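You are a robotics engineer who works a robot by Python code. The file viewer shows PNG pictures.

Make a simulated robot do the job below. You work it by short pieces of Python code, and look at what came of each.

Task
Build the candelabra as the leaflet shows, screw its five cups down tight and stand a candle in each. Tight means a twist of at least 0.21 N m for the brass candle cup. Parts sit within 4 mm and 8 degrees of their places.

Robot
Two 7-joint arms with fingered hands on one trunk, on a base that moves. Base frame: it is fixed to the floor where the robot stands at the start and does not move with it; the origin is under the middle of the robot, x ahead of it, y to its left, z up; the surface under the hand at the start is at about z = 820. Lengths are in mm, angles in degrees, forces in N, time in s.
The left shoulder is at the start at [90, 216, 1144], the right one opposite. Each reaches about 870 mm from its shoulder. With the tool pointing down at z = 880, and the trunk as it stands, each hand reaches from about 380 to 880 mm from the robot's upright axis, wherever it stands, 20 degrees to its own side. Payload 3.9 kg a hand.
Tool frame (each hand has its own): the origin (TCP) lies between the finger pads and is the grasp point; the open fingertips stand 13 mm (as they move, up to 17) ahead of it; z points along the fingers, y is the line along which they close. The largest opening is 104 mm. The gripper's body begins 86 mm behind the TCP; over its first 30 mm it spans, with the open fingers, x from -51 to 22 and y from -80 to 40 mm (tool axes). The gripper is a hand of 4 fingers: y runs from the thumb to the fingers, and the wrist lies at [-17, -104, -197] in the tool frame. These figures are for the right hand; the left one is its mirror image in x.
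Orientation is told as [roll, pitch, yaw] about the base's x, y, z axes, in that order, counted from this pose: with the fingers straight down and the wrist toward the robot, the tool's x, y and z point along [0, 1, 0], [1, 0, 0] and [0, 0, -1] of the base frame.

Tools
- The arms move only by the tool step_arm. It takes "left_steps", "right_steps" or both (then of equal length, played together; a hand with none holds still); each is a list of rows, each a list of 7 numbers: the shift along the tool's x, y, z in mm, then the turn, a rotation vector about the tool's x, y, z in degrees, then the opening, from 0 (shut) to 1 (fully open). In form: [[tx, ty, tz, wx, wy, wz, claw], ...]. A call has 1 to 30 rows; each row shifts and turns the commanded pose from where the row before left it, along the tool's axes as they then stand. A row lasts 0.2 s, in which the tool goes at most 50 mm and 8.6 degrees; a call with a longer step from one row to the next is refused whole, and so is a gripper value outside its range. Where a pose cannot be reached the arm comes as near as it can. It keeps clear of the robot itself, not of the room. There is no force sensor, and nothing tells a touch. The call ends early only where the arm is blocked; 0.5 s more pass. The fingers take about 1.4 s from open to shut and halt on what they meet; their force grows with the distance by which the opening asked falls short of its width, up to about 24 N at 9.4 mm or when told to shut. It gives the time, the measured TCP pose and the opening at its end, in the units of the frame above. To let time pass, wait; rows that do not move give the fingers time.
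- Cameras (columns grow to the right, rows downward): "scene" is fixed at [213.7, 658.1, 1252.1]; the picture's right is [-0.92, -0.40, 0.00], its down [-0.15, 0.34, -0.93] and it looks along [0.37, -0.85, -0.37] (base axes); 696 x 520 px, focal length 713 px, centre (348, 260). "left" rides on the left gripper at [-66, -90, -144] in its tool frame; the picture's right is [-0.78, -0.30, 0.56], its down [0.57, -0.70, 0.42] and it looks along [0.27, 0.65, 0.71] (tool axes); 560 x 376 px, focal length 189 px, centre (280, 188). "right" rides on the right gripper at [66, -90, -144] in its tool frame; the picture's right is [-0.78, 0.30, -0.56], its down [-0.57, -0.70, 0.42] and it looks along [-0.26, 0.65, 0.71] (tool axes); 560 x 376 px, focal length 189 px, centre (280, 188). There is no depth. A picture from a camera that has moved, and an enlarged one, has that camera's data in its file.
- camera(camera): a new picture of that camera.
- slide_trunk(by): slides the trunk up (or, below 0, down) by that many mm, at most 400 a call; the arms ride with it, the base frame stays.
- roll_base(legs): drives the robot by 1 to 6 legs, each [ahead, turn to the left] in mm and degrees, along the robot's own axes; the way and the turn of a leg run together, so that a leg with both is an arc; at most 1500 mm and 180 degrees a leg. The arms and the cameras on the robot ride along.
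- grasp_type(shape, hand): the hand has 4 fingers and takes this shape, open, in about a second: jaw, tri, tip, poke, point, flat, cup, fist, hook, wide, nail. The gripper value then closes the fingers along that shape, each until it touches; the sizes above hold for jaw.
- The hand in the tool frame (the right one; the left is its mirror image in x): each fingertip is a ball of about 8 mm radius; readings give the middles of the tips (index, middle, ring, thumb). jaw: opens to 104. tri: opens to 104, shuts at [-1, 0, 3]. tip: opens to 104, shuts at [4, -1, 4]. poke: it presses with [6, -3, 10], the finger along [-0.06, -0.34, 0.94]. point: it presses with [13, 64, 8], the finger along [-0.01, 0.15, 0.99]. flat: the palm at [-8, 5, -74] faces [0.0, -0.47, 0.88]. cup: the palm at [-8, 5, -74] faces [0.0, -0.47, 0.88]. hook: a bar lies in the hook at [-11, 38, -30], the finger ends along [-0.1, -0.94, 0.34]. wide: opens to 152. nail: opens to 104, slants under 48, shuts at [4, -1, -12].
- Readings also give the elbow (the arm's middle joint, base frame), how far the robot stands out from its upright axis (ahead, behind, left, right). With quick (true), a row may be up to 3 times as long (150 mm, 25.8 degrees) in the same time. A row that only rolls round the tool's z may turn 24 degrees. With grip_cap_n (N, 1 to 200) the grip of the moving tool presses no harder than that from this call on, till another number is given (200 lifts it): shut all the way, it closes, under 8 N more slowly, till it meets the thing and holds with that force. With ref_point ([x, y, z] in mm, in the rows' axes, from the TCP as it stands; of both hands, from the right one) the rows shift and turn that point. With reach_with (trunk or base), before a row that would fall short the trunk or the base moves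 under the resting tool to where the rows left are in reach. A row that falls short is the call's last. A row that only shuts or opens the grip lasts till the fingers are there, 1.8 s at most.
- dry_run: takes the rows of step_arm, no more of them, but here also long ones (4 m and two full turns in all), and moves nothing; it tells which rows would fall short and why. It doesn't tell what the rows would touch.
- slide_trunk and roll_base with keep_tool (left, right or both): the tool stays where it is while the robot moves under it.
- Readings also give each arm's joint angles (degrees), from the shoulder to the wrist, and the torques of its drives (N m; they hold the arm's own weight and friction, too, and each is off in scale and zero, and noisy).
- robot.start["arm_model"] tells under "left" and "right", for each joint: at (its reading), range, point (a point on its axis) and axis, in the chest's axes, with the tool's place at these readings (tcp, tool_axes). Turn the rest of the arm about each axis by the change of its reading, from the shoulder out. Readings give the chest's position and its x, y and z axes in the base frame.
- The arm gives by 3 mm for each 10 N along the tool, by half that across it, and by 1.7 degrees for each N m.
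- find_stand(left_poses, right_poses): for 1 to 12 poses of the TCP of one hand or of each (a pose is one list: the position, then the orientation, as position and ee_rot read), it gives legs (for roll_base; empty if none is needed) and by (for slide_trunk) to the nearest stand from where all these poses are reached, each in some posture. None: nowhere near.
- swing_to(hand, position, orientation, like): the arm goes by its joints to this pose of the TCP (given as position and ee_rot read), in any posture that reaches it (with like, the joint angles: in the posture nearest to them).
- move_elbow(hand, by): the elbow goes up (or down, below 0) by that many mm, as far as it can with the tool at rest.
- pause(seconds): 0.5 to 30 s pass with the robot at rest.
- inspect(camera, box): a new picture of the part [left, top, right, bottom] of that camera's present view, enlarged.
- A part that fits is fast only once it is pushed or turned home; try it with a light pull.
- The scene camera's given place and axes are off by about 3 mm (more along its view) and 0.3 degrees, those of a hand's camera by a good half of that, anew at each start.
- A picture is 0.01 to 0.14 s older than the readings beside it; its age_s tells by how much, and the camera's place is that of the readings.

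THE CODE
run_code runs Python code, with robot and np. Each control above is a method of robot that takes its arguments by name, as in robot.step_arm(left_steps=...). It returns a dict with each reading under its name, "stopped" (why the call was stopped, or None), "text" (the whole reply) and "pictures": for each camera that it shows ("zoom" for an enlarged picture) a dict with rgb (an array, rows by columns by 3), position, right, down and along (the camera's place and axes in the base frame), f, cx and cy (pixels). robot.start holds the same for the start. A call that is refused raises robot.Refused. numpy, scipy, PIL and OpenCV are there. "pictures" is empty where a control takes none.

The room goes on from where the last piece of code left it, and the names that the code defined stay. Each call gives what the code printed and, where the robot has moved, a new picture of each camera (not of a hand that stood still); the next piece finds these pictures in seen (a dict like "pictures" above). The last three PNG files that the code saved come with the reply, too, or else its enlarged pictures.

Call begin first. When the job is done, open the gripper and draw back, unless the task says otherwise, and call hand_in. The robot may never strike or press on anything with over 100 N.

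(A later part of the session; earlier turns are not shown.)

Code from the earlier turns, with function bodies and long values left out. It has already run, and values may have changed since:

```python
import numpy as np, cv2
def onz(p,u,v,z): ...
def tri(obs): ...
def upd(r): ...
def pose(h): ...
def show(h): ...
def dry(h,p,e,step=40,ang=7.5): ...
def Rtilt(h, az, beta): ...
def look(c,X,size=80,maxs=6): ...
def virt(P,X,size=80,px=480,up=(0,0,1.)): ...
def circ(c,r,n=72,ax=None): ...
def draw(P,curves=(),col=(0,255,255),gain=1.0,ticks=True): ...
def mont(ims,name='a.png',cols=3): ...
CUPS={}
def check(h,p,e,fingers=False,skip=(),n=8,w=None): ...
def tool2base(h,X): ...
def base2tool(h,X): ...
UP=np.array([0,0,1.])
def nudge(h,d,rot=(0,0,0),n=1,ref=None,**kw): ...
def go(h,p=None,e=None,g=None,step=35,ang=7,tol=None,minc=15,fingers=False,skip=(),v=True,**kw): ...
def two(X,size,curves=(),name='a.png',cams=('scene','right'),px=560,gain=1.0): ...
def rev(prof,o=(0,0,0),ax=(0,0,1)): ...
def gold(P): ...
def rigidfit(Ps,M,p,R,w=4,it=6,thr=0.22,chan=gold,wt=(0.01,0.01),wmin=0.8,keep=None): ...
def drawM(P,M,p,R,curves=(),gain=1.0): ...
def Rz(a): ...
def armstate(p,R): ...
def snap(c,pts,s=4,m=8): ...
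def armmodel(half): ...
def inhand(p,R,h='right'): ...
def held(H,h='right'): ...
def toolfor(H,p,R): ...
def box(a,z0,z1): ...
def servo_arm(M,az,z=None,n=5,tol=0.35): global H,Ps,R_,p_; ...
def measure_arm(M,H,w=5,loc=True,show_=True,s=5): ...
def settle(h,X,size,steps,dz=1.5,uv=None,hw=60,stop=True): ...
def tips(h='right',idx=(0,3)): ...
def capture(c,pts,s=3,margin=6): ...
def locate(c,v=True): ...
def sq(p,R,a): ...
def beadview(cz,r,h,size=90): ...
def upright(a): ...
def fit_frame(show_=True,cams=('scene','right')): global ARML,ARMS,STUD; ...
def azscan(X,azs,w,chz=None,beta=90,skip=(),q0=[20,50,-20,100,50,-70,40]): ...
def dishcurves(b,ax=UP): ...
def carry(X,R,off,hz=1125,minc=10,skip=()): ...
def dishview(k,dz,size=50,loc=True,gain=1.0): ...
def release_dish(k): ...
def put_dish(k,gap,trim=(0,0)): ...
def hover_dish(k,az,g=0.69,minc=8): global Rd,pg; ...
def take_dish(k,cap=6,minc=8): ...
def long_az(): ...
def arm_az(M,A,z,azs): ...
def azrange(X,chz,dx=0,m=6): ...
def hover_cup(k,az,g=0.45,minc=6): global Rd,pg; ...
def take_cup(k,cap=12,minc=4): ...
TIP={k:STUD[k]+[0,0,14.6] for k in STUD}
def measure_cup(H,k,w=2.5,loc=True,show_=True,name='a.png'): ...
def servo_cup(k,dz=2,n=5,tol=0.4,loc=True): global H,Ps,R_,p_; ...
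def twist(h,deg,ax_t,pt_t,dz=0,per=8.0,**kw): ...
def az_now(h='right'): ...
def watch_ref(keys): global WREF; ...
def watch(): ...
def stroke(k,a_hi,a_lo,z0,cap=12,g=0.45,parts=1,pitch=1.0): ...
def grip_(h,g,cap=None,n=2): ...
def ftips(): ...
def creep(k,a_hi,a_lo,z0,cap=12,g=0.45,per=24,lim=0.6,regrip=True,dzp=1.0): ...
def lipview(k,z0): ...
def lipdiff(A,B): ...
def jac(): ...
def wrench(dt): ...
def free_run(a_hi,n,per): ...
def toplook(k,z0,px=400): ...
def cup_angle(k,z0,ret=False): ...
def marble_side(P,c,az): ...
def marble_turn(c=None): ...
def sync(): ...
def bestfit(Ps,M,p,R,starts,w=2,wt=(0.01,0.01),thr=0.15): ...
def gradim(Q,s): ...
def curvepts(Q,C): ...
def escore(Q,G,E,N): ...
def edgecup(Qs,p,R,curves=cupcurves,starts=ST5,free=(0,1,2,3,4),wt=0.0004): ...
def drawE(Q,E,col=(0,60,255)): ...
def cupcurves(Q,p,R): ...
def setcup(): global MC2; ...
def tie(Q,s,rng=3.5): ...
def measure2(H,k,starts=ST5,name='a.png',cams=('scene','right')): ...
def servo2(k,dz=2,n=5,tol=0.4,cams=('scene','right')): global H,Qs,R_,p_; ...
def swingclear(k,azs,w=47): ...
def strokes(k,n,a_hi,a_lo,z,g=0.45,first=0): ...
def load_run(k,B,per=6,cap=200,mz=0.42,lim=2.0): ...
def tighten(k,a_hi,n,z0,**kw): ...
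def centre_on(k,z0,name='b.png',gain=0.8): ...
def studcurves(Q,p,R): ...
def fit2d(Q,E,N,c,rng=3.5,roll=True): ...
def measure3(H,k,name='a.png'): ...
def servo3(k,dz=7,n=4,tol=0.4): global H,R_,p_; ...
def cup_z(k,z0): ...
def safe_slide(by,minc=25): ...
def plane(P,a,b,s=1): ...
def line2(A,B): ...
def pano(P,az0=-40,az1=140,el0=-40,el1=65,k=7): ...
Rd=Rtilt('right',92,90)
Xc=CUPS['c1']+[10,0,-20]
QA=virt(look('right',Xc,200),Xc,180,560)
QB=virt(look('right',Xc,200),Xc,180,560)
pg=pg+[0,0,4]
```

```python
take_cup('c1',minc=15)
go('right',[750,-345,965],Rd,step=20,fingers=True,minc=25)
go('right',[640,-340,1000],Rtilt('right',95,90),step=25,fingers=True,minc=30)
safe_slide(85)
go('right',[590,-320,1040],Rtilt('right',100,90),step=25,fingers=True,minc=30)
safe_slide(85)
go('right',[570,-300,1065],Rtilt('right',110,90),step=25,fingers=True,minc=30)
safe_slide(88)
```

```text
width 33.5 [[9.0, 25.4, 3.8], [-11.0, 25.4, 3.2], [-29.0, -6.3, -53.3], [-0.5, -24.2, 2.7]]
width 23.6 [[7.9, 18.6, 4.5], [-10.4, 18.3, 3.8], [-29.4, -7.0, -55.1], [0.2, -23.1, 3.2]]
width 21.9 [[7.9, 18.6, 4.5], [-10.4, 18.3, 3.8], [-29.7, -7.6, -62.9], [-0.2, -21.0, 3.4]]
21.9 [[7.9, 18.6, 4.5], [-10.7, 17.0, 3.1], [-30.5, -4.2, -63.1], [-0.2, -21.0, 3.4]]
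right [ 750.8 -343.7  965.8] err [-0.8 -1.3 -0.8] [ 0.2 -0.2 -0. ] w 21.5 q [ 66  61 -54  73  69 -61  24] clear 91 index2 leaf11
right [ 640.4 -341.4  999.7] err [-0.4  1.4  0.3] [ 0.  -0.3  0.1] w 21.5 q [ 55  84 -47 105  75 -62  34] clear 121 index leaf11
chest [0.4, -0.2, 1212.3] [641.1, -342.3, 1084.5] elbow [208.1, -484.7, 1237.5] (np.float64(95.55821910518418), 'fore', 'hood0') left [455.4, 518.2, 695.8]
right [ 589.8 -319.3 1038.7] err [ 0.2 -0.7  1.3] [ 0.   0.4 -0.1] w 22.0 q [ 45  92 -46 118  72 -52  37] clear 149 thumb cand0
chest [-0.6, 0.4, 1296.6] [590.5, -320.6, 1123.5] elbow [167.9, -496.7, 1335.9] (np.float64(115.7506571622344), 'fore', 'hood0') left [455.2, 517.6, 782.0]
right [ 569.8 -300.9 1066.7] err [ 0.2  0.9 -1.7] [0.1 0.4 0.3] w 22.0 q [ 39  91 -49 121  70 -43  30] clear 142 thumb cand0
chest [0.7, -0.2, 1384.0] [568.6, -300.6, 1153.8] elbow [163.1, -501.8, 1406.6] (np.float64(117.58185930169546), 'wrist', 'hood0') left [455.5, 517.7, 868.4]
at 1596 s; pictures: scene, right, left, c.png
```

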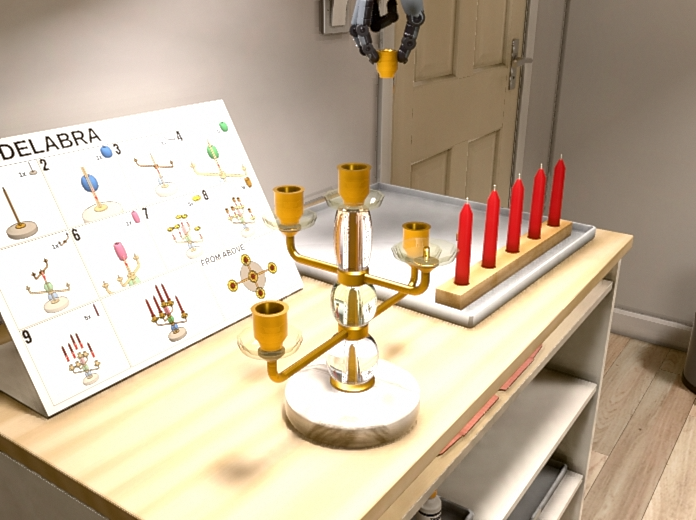

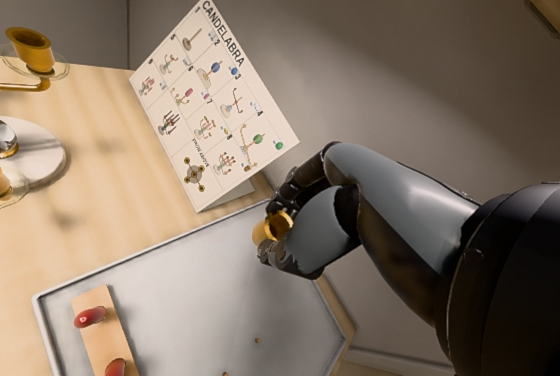

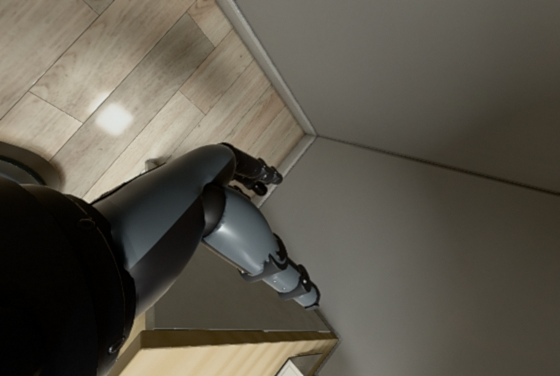

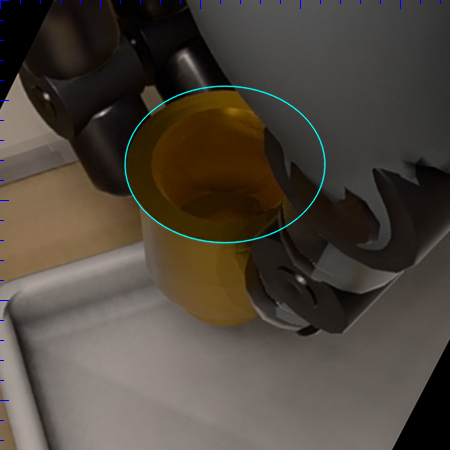

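```python
K='S-';HC2=np.array([-0.4,-0.5,31.0])
print(azscan(STUD[K]+[0,0,31],range(90,260,15),42,chz=1385,skip=('dish'+K,'S1')))
go('right',[540,-120,1155],Rtilt('right',150,90),step=30,fingers=True,minc=25)
r=upd(robot.move_elbow(hand='right',by=-80));show('right')
R_=Rtilt('right',160,90)
carry(TIP[K]+[0,0,9],R_,HC2,hz=1155,minc=5,skip=('dish'+K,'S1'))
H=inhand(tool2base('right',HC2),np.eye(3));p_,R_=measure3(H,K)
```

```text
90:ok m12 c5(middle) | 105:ok m22 c7(middle) | 120:ok m19 c10(ring) | 135:ok m17 c9(ring) | 150:ok m17 c13(ring) | 165:ok m18 c19(ring) | 180:ok m22 c21(ring) | 195:ok m26 c23(ring) | 210:ok m32 c25(thumb) | 225:ok m28 c17(thumb) | 240:ok m19 c11(thumb) | 255:ok m11 c9(thumb)
right [ 540.3 -119.8 1156.4] err [-0.3 -0.2 -1.4] [-0.2 -0.4 -0.3] w 22.0 q [ 52  71 -53 120  85 -53  -3] clear 112 fore hood0
right [ 540.6 -120.3 1156.2] [ 0.3  0.2 60.3] w 22.0 q [ 38.1  59.5 -35.  119.   76.6 -66.7  -5.1] elb [ 240.  -442.5 1287.2] t 1599.2
right [ 385.3   80.1 1066.9] err [ 1.3 -0.8  0.9] [ 0.  0. -0.] w 20.2 q [ 38  38 -66 128  40 -65  19] clear 29 ring cupC
scene [ 0.21 -0.13] 0.87 [-0.98 -0.6  -0.35] 0.69 | right [-0.63  0.58] 0.69 [ 0.71 -1.05 -1.9 ] 0.6 | off [0.23 0.08 8.22] tilt [-0.08  1.34]
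at 1607 s; pictures: scene, right, a.png
```

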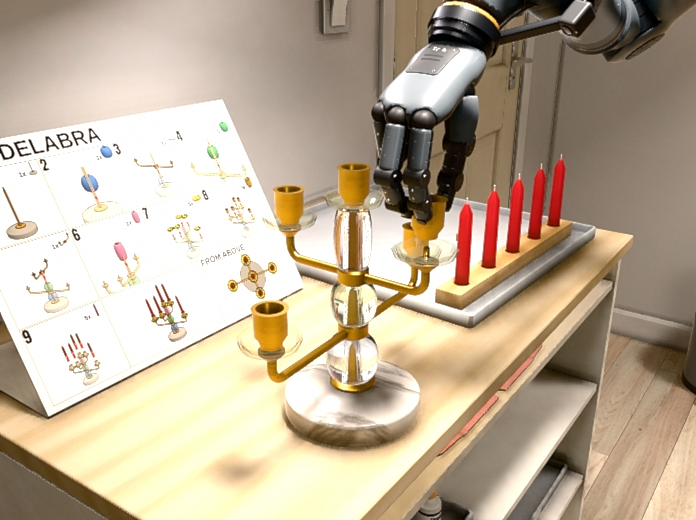

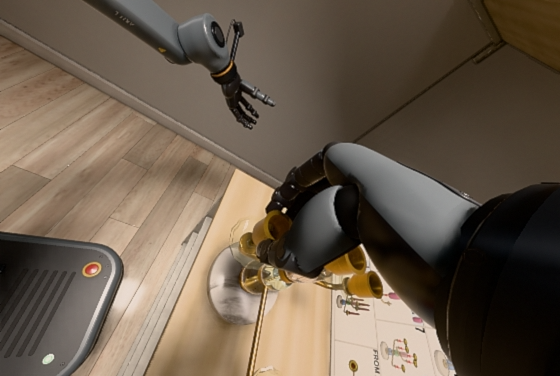

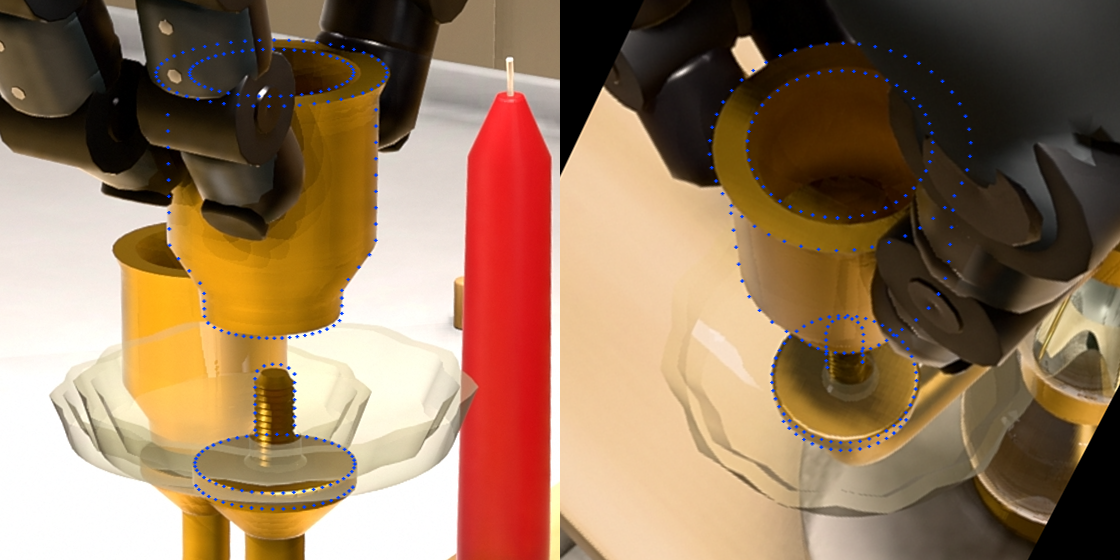

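```python
watch_ref(['L+','S+'])
nudge('right',[0,-0.3,-5.2],n=3);H=inhand(p_-[0,0,5.2],R_);p_,R_=measure3(H,K,name='b.png')
for i in range(2):
    if np.abs((p_-TIP[K])[:2]).max()<0.65: break
    nudge('right',np.r_[(TIP[K]-p_)[:2]*0.8,0]);H=inhand(np.r_[TIP[K][:2],p_[2]],R_);p_,R_=measure3(H,K,name='b.png')
if np.abs((p_-TIP[K])[:2]).max()<0.9:
    over=settle('right',p_+[0,0,20],60,14,dz=1.0,uv=(340,170),hw=60)
    z,s,q,im=cup_z(K,TIP[K][2]-5);print(z,z-TIP[K][2],s,q,over,watch());mont([im],'a.png')
```

```text
scene [ 0.14 -0.19] 0.88 [ 0.09 -1.2  -0.15] 0.68 | right [-0.45 -0.16] 0.66 [ 0.11 -0.92 -0.7 ] 0.6 | off [ 0.45 -0.49  3.87] tilt [-0.07  1.82]
cmd 1.0 sunk 0.10 side -0.18 q 0.99 [385.7, 80.3, 1061.5] [ 0.2  0.6 -0.6]
cmd 2.0 sunk 1.42 side -0.27 q 0.99 [386.5, 78.9, 1060.8] [0.7 0.3 0.6]
cmd 3.0 sunk 2.76 side -0.59 q 0.99 [387.0, 79.5, 1059.3] [ 0.2  2.8 -0.1]
cmd 4.0 sunk 3.52 side -0.46 q 0.99 [386.1, 81.5, 1058.3] [-0.8 -2.  -0.2]
cmd 5.0 sunk 3.64 side -0.70 q 0.99 [386.4, 81.6, 1058.0] [ 0.4 -0.3  0.4]
cmd 6.0 sunk 4.91 side -1.00 q 0.99 [387.0, 80.5, 1057.5] [0.2 0.2 0.4]
cmd 7.0 sunk 5.07 side -1.28 q 0.97 [387.3, 80.0, 1057.2] [0.5 4.3 1.4]
1027.2663894610157 -0.5098922659446998 -1.0351959904302395 0.68 1.9255377036867474 {'L+': (0.17, 0.12, 1.0), 'S+': (-0.2, 0.15, 1.0)}
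at 1610 s; pictures: scene, right, b.png, a.png
```

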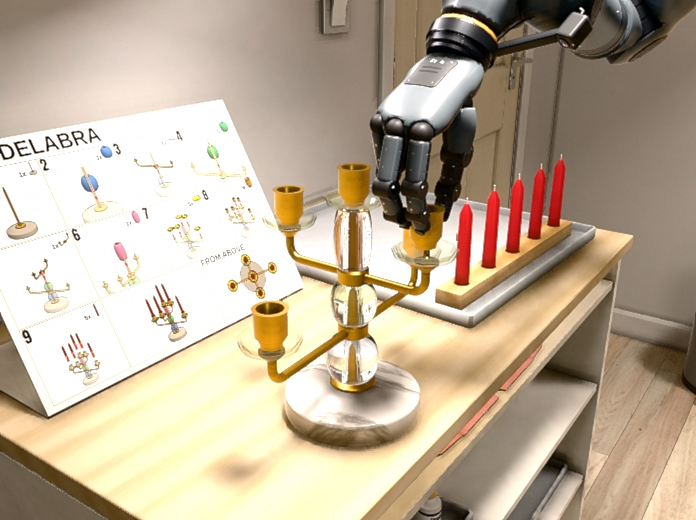

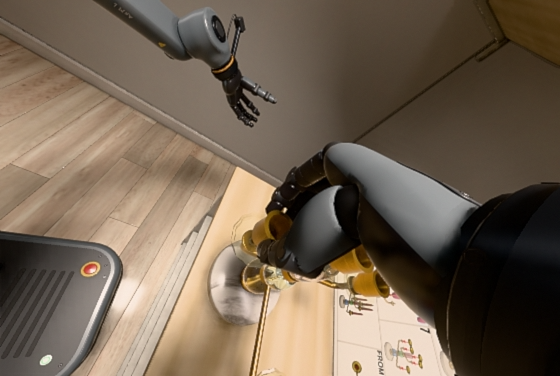

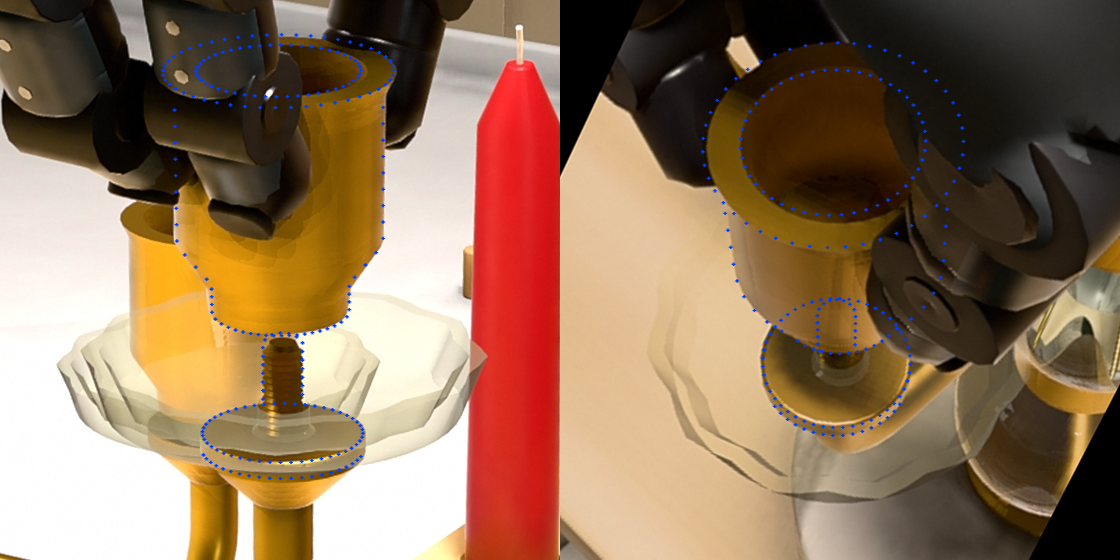

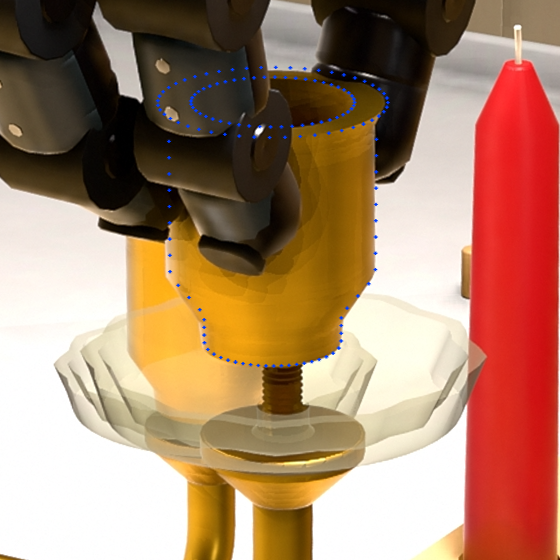

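```python
H=inhand(TIP[K]+[1,0.5,-0.6],R_);p_,R_=measure3(H,K,name='b.png')
nudge('right',np.r_[(TIP[K]-p_)[:2]*0.9,0.8],upright(R_[:,2])*0.6,ref=p_);H=inhand(TIP[K]+[0,0,-1.2],np.eye(3));p_,R_=measure3(H,K,name='b.png')
if np.abs((p_-TIP[K])[:2]).max()<0.9 or (p_-TIP[K])[2]<-2:
    over=settle('right',p_+[0,0,20],60,9,dz=1.0,uv=(340,170),hw=60)
    z,s,q,im=cup_z(K,TIP[K][2]-5);print(z,z-TIP[K][2],s,q,over,watch());mont([im],'a.png')
```

```text
scene [ 0.43 -0.17] 0.81 [ 0.13 -0.01 -1.13] 0.68 | right [ 0.6  -1.63] 0.64 [-1.24 -0.27  0.75] 0.6 | off [ 0.7   2.58 -0.02] tilt [1.06 1.7 ]
scene [ 0.78 -0.37] 0.79 [ 0.77  0.05 -0.6 ] 0.68 | right [0.74 0.87] 0.62 [2.37 1.94 1.64] 0.57 | off [ 0.5  -1.63 -2.27] tilt [0.61 0.01]
cmd 1.0 sunk 0.51 side -0.22 q 0.99 [385.2, 77.4, 1054.7] [-2.1 -4.8 -1.2]
cmd 2.0 sunk 0.82 side -0.38 q 0.99 [385.3, 77.7, 1054.3] [-1.6 -4.7 -0.3]
cmd 3.0 sunk 1.77 side -0.29 q 0.94 [386.0, 77.7, 1053.4] [ 0.1 -1.9 -0.7]
cmd 4.0 sunk 4.26 side 0.22 q 0.87 [384.3, 79.3, 1051.4] [-0.9 -1.8 -3.2]
cmd 5.0 sunk 4.31 side 0.26 q 0.87 [384.3, 79.1, 1051.4] [-1.7  0.9 -1.6]
cmd 6.0 sunk 4.36 side 0.31 q 0.88 [384.3, 79.0, 1051.3] [-1.6  0.7 -1.9]
1021.1363856808185 -6.639896046141871 1.475922894395771 0.69 1.6430162019495098 {'L+': (0.96, 0.31, 1.0), 'S+': (-0.74, 0.33, 1.0)}
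at 1614 s; pictures: scene, right, b.png, a.png
```

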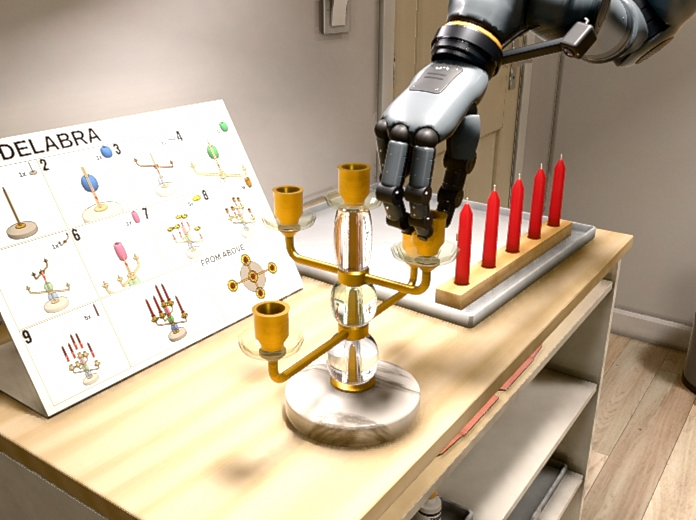

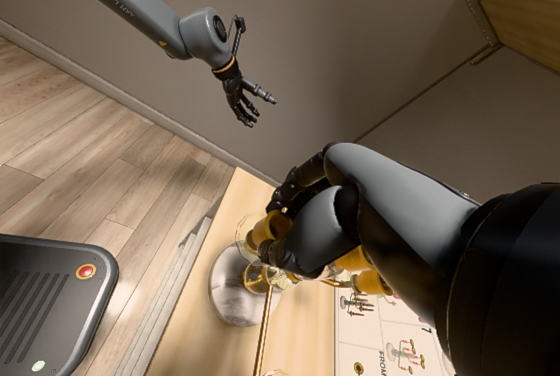

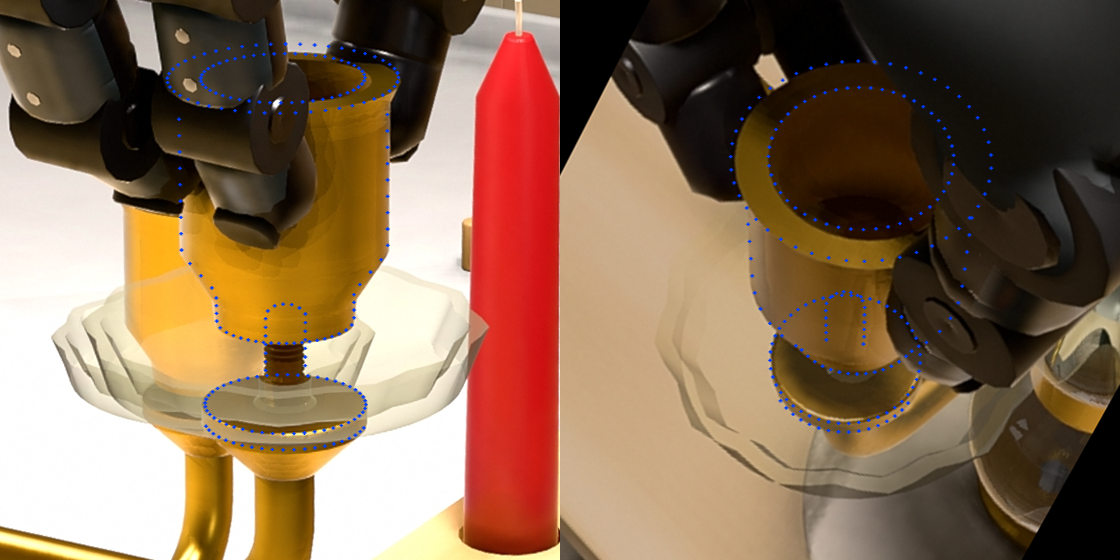

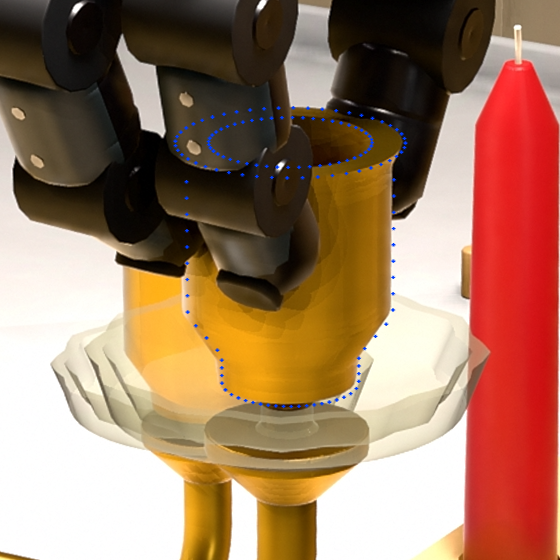

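```python
STUD[K]=STUD[K]+[-0.25,-1.2,0];sync()
R=pose('right')[1];AXT=R.T@UP;PTT=np.array([-0.8,-0.3,7.0]);print(AXT,base2tool('right',TIP[K]+[0,0,13]))
twist('right',-22,AXT,PTT,-0.1,per=6);z,s,q,im=cup_z(K,1021);print(az_now(),tool2base('right',PTT),z,s,q,watch())
swingclear(K,range(125,246,15),w=42)
X=(STUD[K]+STUD['C'])/2+[0,0,35]
mont([im,virt(look('scene',X,170),X,160,560)['rgb']],'a.png')
```

```text
[-0.01  0.02 -1.  ] [-2.53 -0.89 10.53]
137.70418850098108 [ 385.07   78.16 1044.19] 1021.0751626561006 1.0037028264792094 0.75 {'L+': (1.09, 0.35, 1.0), 'S+': (-0.86, 0.38, 0.99)}
125 err 0.0 [ 27  28 -69 127   6 -80  51] 13 ring dishC
140 err 0.0 [ 30  33 -67 128  18 -72  38] 14 ring dishC
155 err 0.0 [ 34  37 -66 128  32 -64  23] 19 ring dishC
170 err 0.0 [ 39  39 -65 126  48 -60   5] 24 ring dishC
185 err 0.1 [ 43  39 -64 122  65 -60 -14] 24 ring dishC
200 err 0.0 [ 46  36 -62 117  78 -65 -33] 27 ring dishC
215 err 0.0 [ 50  33 -61 110  88 -72 -49] 24 thumb dishC
230 err 0.0 [ 53  28 -61 104  95 -81 -64] 17 thumb dishC
245 err 0.0 [ 57  24 -62  97  99 -89 -76] 12 thumb dishC
at 1615 s; pictures: scene, right, a.png
```

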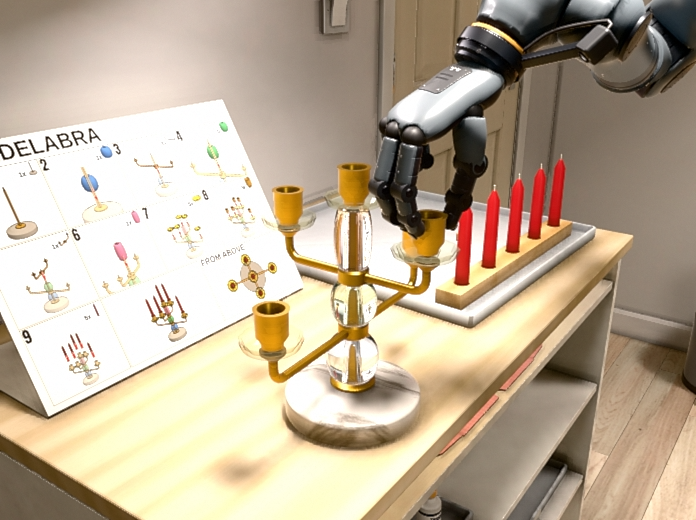

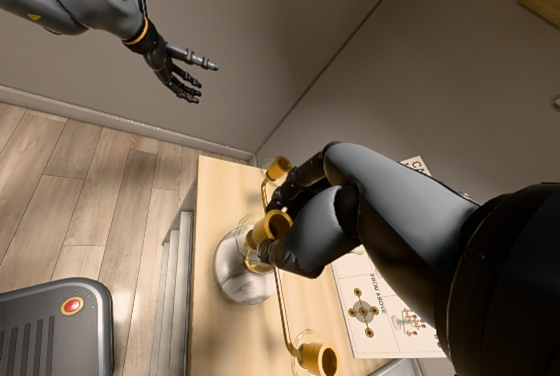

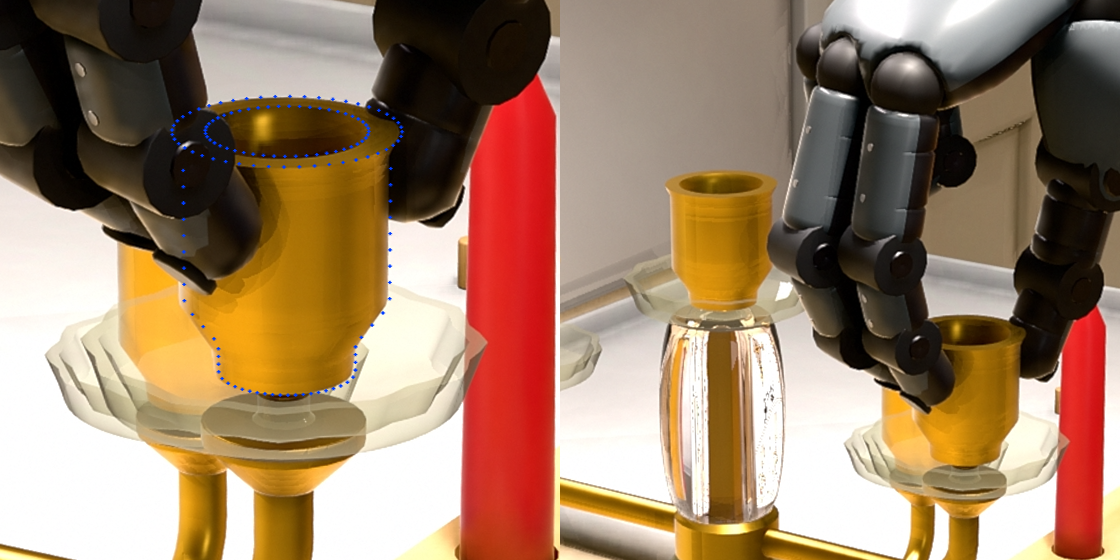

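```python
z=strokes(K,6,232,137,z,g=0.40,first=-2.0)
```

```text
t 1625 az 137 ax [ 385.7   77.6 1040.7] w [22.1, 21.4] z 1020.80 side 0.66 0.8 tq [-1.51  0.47  0.15] {'L+': (1.16, 0.38, 1.0), 'S+': (-0.97, 0.45, 0.99)}
t 1635 az 137 ax [ 386.4   76.2 1041.8] w [21.3, 21.3] z 1020.72 side 1.09 0.79 tq [-1.65  0.14  0.05] {'L+': (1.34, 0.45, 1.0), 'S+': (-1.13, 0.52, 1.0)}
t 1644 az 137 ax [ 387.1   77.  1041.5] w [23.6, 22.0] z 1020.55 side 0.91 0.8 tq [-1.31  0.37  0.07] {'L+': (1.64, 0.54, 1.0), 'S+': (-1.42, 0.63, 0.99)}
t 1653 az 137 ax [ 385.4   75.4 1041.4] w [23.3, 23.1] z 1020.09 side 0.73 0.8 tq [-1.37  0.52  0.12] {'L+': (1.46, 0.52, 1.0), 'S+': (-1.26, 0.54, 0.99)}
t 1663 az 137 ax [ 385.8   75.8 1040.7] w [23.8, 21.9] z 1019.80 side 0.65 0.8 tq [-1.23  0.66  0.11] {'L+': (1.33, 0.48, 1.0), 'S+': (-1.14, 0.5, 1.0)}
t 1672 az 137 ax [ 385.7   76.6 1040.6] w [23.6, 22.1] z 1019.51 side 0.68 0.8 tq [-1.33  0.49  0.07] {'L+': (1.29, 0.46, 1.0), 'S+': (-1.1, 0.48, 1.0)}
[ 44.  40. -80. 129.  18. -66.  55.] [281.9, -360.9, 1228.3]
at 1672 s; pictures: scene, a.png
```

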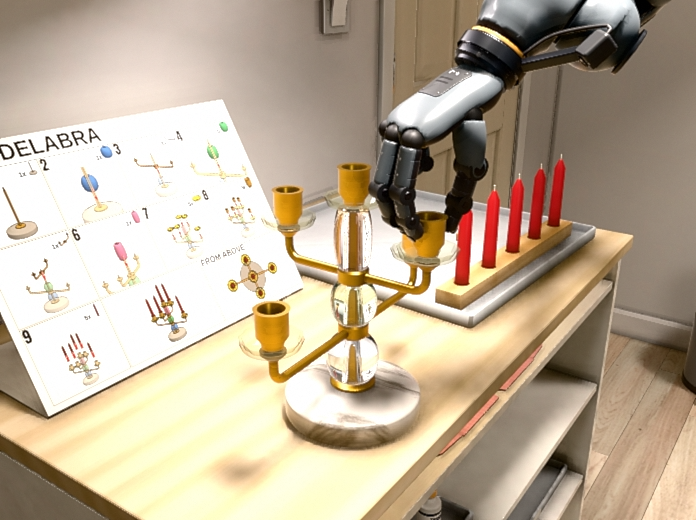

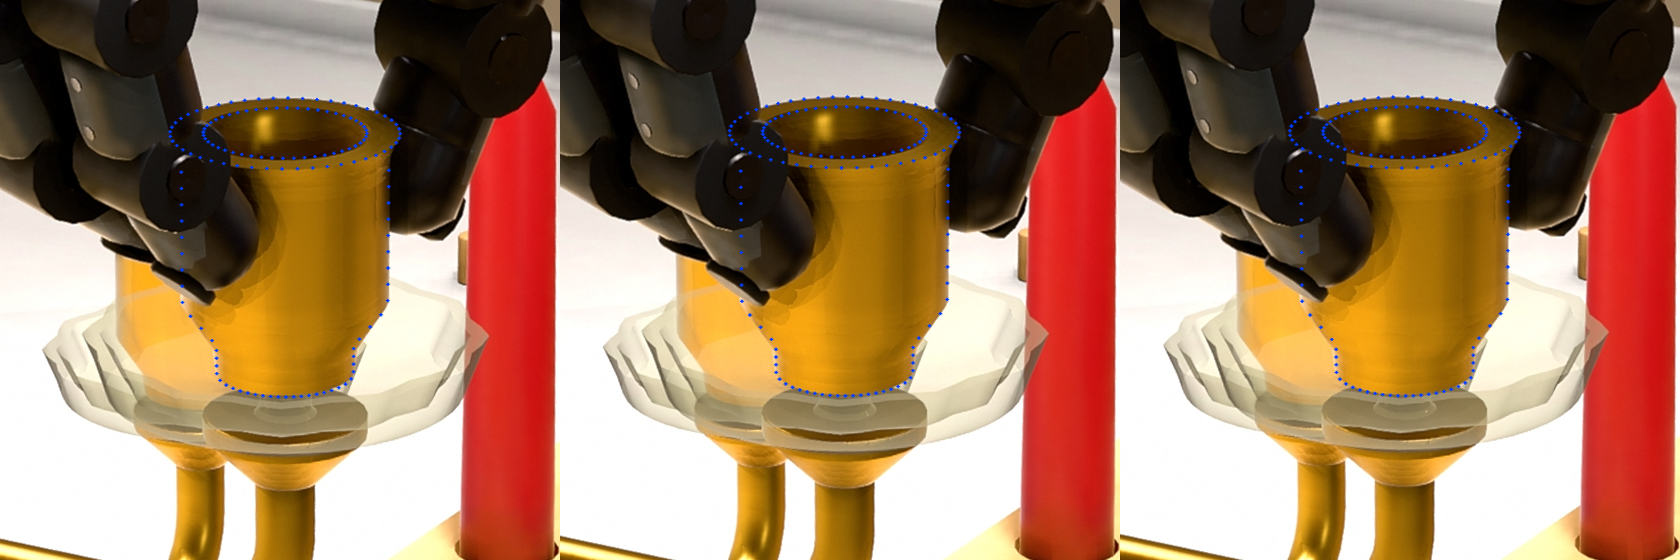

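```python
z=strokes(K,5,232,137,z,g=0.40,first=-0.7)
grip_('right',0.40);twist('right',160-az_now(),AXT,PTT,0);r=upd(robot.move_elbow(hand='right',by=-50))
z=strokes(K,4,232,137,z,g=0.40,first=-0.7)
```

```text
t 1682 az 136 ax [ 384.7   76.2 1040.6] w [23.1, 21.7] z 1019.23 side 0.74 0.78 tq [-1.41  0.16  0.12] {'L+': (1.16, 0.4, 1.0), 'S+': (-0.99, 0.42, 0.99)}
t 1692 az 137 ax [ 385.4   77.9 1040.4] w [22.3, 21.7] z 1019.07 side 0.59 0.77 tq [-1.54 -0.14  0.04] {'L+': (1.19, 0.4, 1.0), 'S+': (-1.02, 0.47, 1.0)}
t 1701 az 137 ax [ 386.2   76.4 1041.1] w [23.5, 23.0] z 1018.74 side 0.56 0.79 tq [-0.97 -0.04  0.02] {'L+': (1.17, 0.39, 1.0), 'S+': (-0.96, 0.41, 0.99)}
t 1710 az 137 ax [ 385.7   77.2 1040.1] w [23.5, 23.4] z 1018.51 side 1.02 0.77 tq [-1.43 -0.04  0.12] {'L+': (1.12, 0.37, 1.0), 'S+': (-0.92, 0.39, 0.99)}
t 1720 az 137 ax [ 384.2   76.9 1039.1] w [25.2, 24.0] z 1018.17 side 0.96 0.76 tq [-1.14  0.4   0.11] {'L+': (1.02, 0.34, 1.0), 'S+': (-0.83, 0.34, 1.0)}
[ 62.  44. -94. 130.  19. -59.  71.] [325.1, -357.6, 1305.0]
t 1732 az 137 ax [ 384.7   77.6 1039.9] w [21.8, 21.8] z 1018.05 side 0.73 0.78 tq [-1.13 -0.32  0.06] {'L+': (1.15, 0.37, 1.0), 'S+': (-1.0, 0.42, 0.99)}
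t 1742 az 137 ax [ 385.5   77.8 1040.1] w [22.8, 21.6] z 1017.72 side 0.60 0.75 tq [-1.12 -0.26  0.07] {'L+': (1.2, 0.4, 1.0), 'S+': (-1.04, 0.43, 0.99)}
t 1751 az 137 ax [ 385.    78.2 1040.3] w [21.7, 21.3] z 1017.67 side 1.18 0.76 tq [-1.16 -0.28  0.05] {'L+': (1.42, 0.47, 1.0), 'S+': (-1.23, 0.51, 1.0)}
t 1761 az 137 ax [ 386.1   78.7 1039.2] w [23.1, 19.8] z 1017.50 side 1.29 0.76 tq [-1.25  0.12  0.11] {'L+': (1.51, 0.51, 1.0), 'S+': (-1.4, 0.61, 0.99)}
[ 62.  44. -94. 129.  19. -58.  71.] [323.1, -359.2, 1301.0]
at 1761 s; pictures: scene, a.png
```

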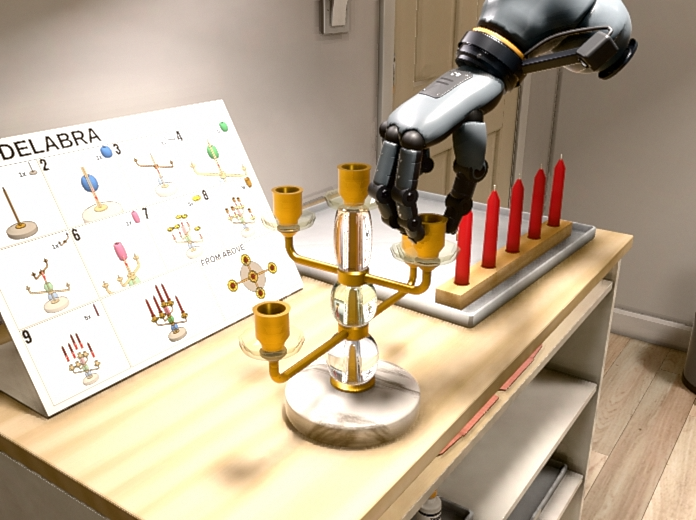

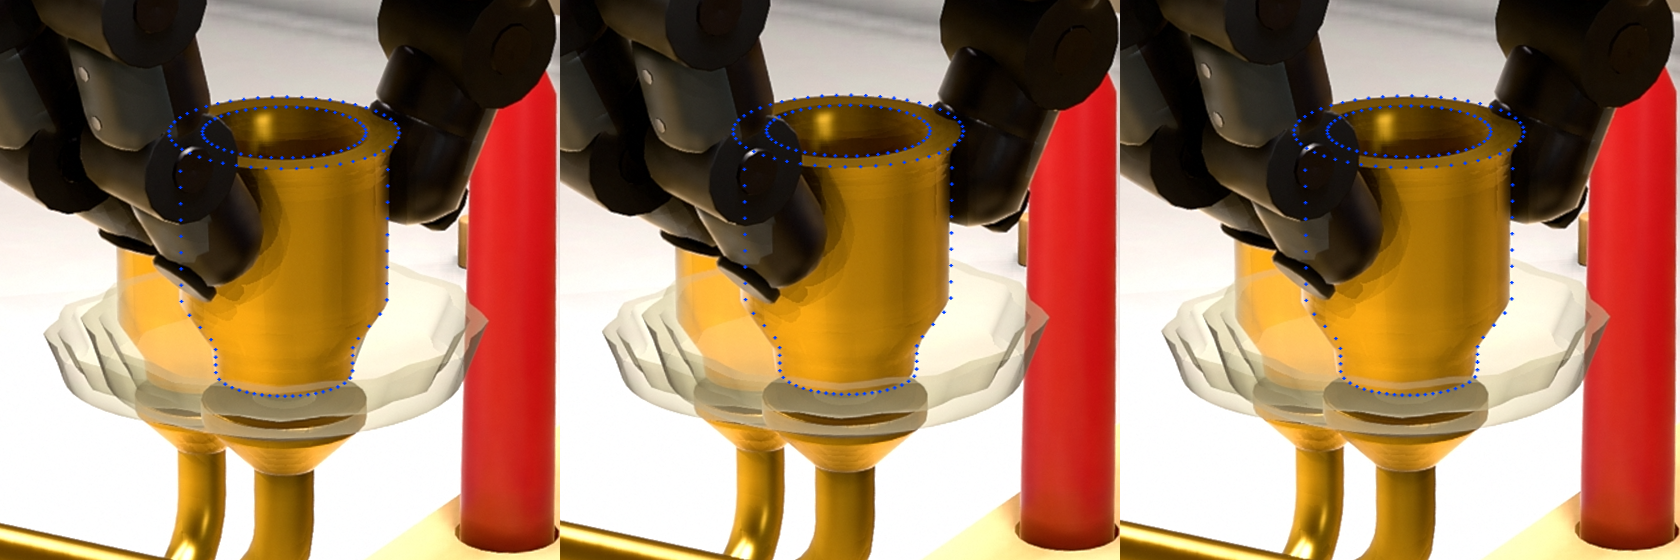

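```python
grip_('right',0.40);twist('right',160-az_now(),AXT,PTT,0);r=upd(robot.move_elbow(hand='right',by=-50));PTT=np.array([0.3,0,7.0])
p=centre_on(K,1017.3,gain=0.8)
watch_ref(['S+','L+'])
why,Ms=tighten(K,216,13,1017.1,mz=0.36)
```

```text
cup [ 384.93   78.04 1017.84] [np.float64(-1.331), np.float64(-1.33)] hand axis [ 384.29   77.43 1039.5 ] shift [0.64 0.6  0.  ]
tips [  7.8  19.6 -10.9  16.1  -0.4 -21.3]
az 210 F [ 0.3 -0.1  2.2] Mz -0.03 d7 0.04 [  7.8  19.6 -10.9  16.1  -0.4 -21.3] mv 0.09
az 204 F [ 0.5 -0.3  2.3] Mz -0.09 d7 0.07 [  7.8  19.6 -10.9  16.1  -0.4 -21.3] mv 0.15
az 198 F [0.2 0.6 1.4] Mz -0.11 d7 0.09 [  7.8  19.6 -10.9  16.1  -0.4 -21.3] mv 0.19
az 192 F [ 1.4 -0.4  1.7] Mz -0.08 d7 0.01 [  7.9  17.1 -10.9  16.1  -0.4 -21.3] mv 0.27
az 186 F [ 0.9 -1.9  4. ] Mz -0.06 d7 0.03 [  8.8  19.5 -10.9  16.1  -0.4 -21.3] mv 0.31
az 180 F [-0.  -2.   1.8] Mz -0.10 d7 0.07 [  8.1  18.4 -10.9  16.1  -0.6 -20.1] mv 0.28
az 174 F [-0.8 -1.7  1.3] Mz 0.02 d7 0.00 [  8.2  19.3 -10.9  16.1  -0.9 -19.5] mv 0.21
az 168 F [-2.3 -3.3  3.7] Mz -0.12 d7 0.14 [  8.2  19.3 -10.9  16.1  -0.5 -20.3] mv 0.18
az 162 F [-0.7 -1.4  2.4] Mz -0.25 d7 0.20 [  8.2  19.3 -10.9  16.1  -1.5 -20.7] mv 0.16
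az 156 F [-1.  -0.6  1.8] Mz -0.10 d7 0.11 [  8.2  19.3 -10.9  16.1  -1.5 -20.7] mv 0.14
az 150 F [-0.8  0.4  1. ] Mz -0.13 d7 0.14 [  8.2  19.3 -11.   17.6  -1.4 -19.7] mv 0.15
az 144 F [-2.9 -1.2  4.3] Mz -0.13 d7 0.17 [  8.2  19.3 -11.2  16.6  -0.5 -20.1] mv 0.17
az 138 F [-2.4  2.3  0.8] Mz -0.16 d7 0.26 [  8.2  19.3 -11.2  16.6  -0.9 -20.5] mv 0.25
z 1017.51 side -0.66 0.93 {'S+': (0.29, -0.11, 0.99), 'L+': (-0.27, -0.11, 1.0)} [ 59.  44. -92. 130.  20. -59.  67.]
at 1791 s; pictures: scene, right, b.png, a.png
```

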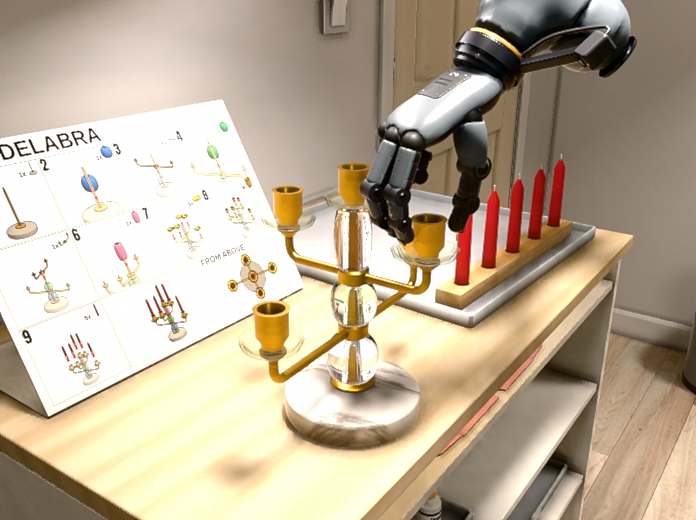

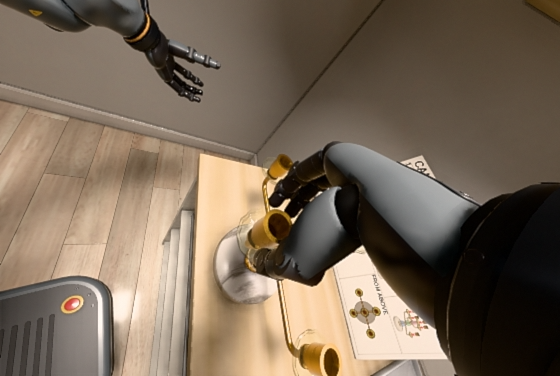

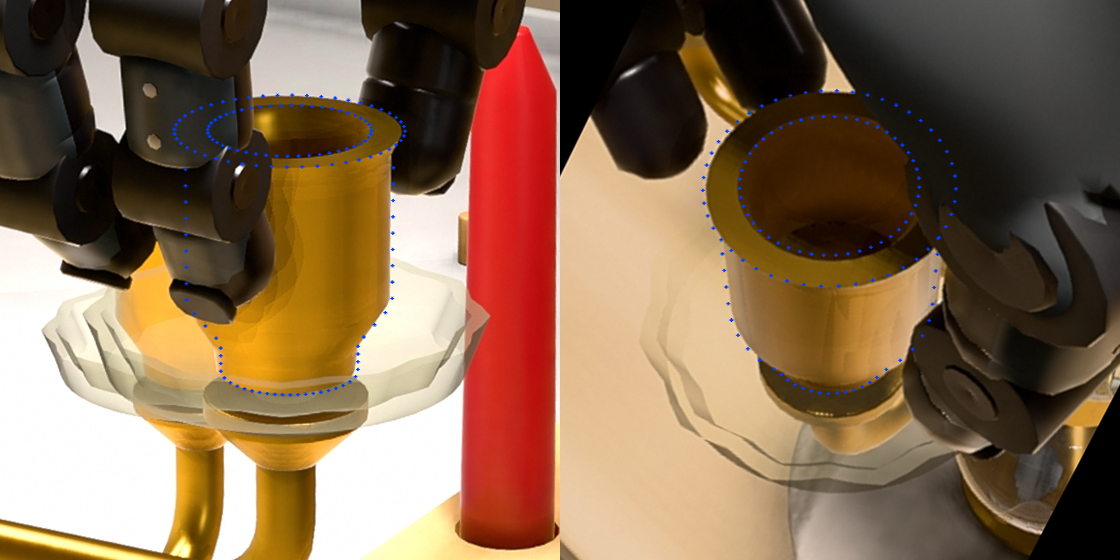

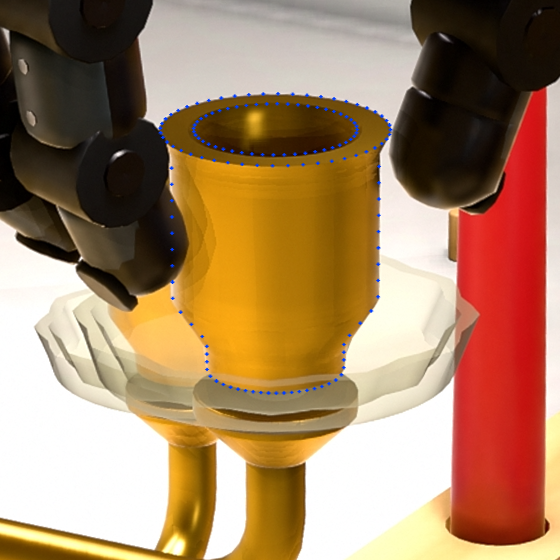

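```python
why,Ms=tighten(K,210,12,1017.3,mz=0.36)
```

```text
tips [  7.8  19.1 -10.6  18.4   0.5 -20.3]
az 204 F [1.  1.1 3.8] Mz -0.07 d7 0.05 [  7.7  17.6 -10.6  18.4  -1.9 -20. ] mv 0.10
az 198 F [-0.1 -0.4  5. ] Mz -0.16 d7 0.18 [  7.8  19.2 -10.6  18.4  -0.6 -20.3] mv 0.31
az 192 F [-0.4 -0.7  4.3] Mz -0.15 d7 0.17 [  7.8  19.2 -11.2  17.7   0.5 -20.2] mv 0.40
az 186 F [ 0.  -0.9  2.1] Mz -0.24 d7 0.20 [  7.8  19.2 -11.1  18.1   0.5 -20.2] mv 0.50
az 181 F [-0.  -4.6  5. ] Mz -0.30 d7 0.23 [  7.8  19.2 -10.5  18.   -0.9 -19.1] mv 0.83
az 174 F [-1.  -0.5  3.6] Mz -0.15 d7 0.19 [  7.8  19.2 -10.4  18.3  -0.9 -19.1] mv 1.04
az 168 F [ 1.4 -0.9  2.4] Mz -0.27 d7 0.18 [  7.8  19.2 -10.4  18.3   0.3 -18.9] mv 0.94
az 163 F [ 0.5 -2.8  4.7] Mz -0.40 d7 0.28 [  8.9  18.9 -10.4  18.3   0.7 -19. ] mv 1.03
az 156 F [-2.5  0.3  2.9] Mz -0.20 d7 0.26 [  9.2  19.5 -10.8  14.7   0.7 -19. ] mv 1.10
az 150 F [-3.5 -1.4  4.1] Mz -0.35 d7 0.35 [  9.2  19.5 -10.7  15.8  -0.7 -18.5] mv 1.17
az 144 F [-3.4 -0.5  4.9] Mz -0.30 d7 0.34 [  9.2  19.5 -10.7  15.8  -2.4 -19. ] mv 1.21
az 139 F [-2.7  0.6  5.7] Mz -0.38 d7 0.43 [  9.2  19.5 -10.7  15.8  -2.4 -19. ] mv 1.38
z 1016.90 side -1.64 0.92 {'S+': (1.45, -0.55, 0.99), 'L+': (-1.09, -0.46, 1.0)} [ 64.  44. -96. 129.  20. -57.  71.]
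at 1816 s; pictures: scene, a.png
```

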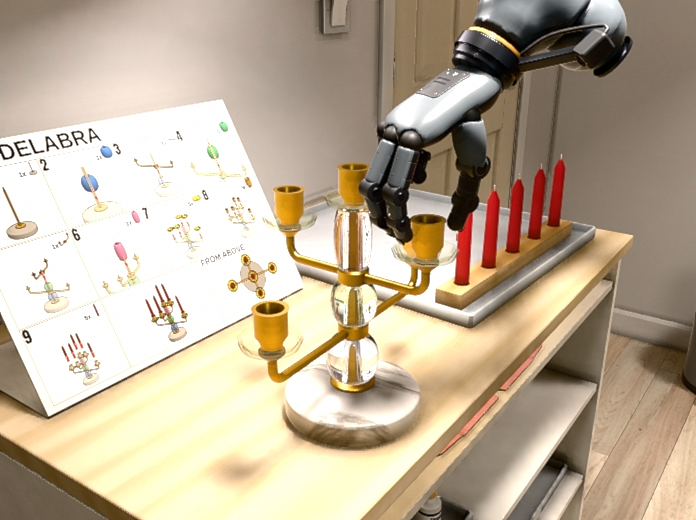

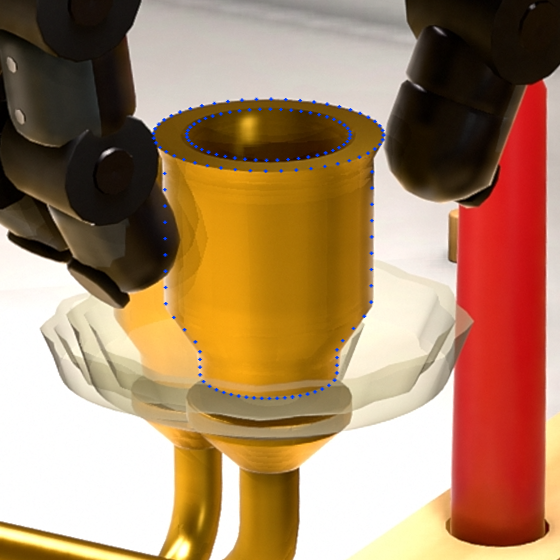

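```python
nudge('right',[0.6,0.6,0])
why,Ms=tighten(K,192,6,1017.0,mz=0.34);print(marble_turn()[:3])
```

```text
tips [  7.2  18.2 -11.3  16.8  -0.2 -21.3]
az 186 F [ 3.4 -1.6  0.3] Mz -0.22 d7 0.05 [  8.   17.2 -11.3  16.8  -2.4 -19.2] mv 0.13
az 181 F [ 3.  -2.1  0.6] Mz -0.31 d7 0.12 [  8.   17.2 -10.7  18.5  -4.4 -20. ] mv 0.12
az 175 F [ 3.5 -3.9  1.7] Mz -0.33 d7 0.10 [  8.   17.2 -10.7  18.5  -3.8 -19.8] mv 0.04
az 169 F [ 2.4 -5.2  2.1] Mz -0.37 d7 0.14 [  8.   17.2 -10.7  18.5  -1.5 -21.3] mv 0.03
az 162 F [ 4.5 -6.2  3.5] Mz -0.37 d7 0.05 [  7.8  15.4 -10.7  18.5   4.6 -18.5] mv 0.17
stop: thumb
z 1016.99 side -1.39 0.65 {'S+': (1.23, -0.45, 0.99), 'L+': (-0.9, -0.39, 1.0)} [  74.   48. -100.  127.   36.  -36.   46.]
(np.float64(-1.7000000000000002), np.int64(0), np.float32(0.98718125))
at 1832 s; pictures: scene, right, a.png
```

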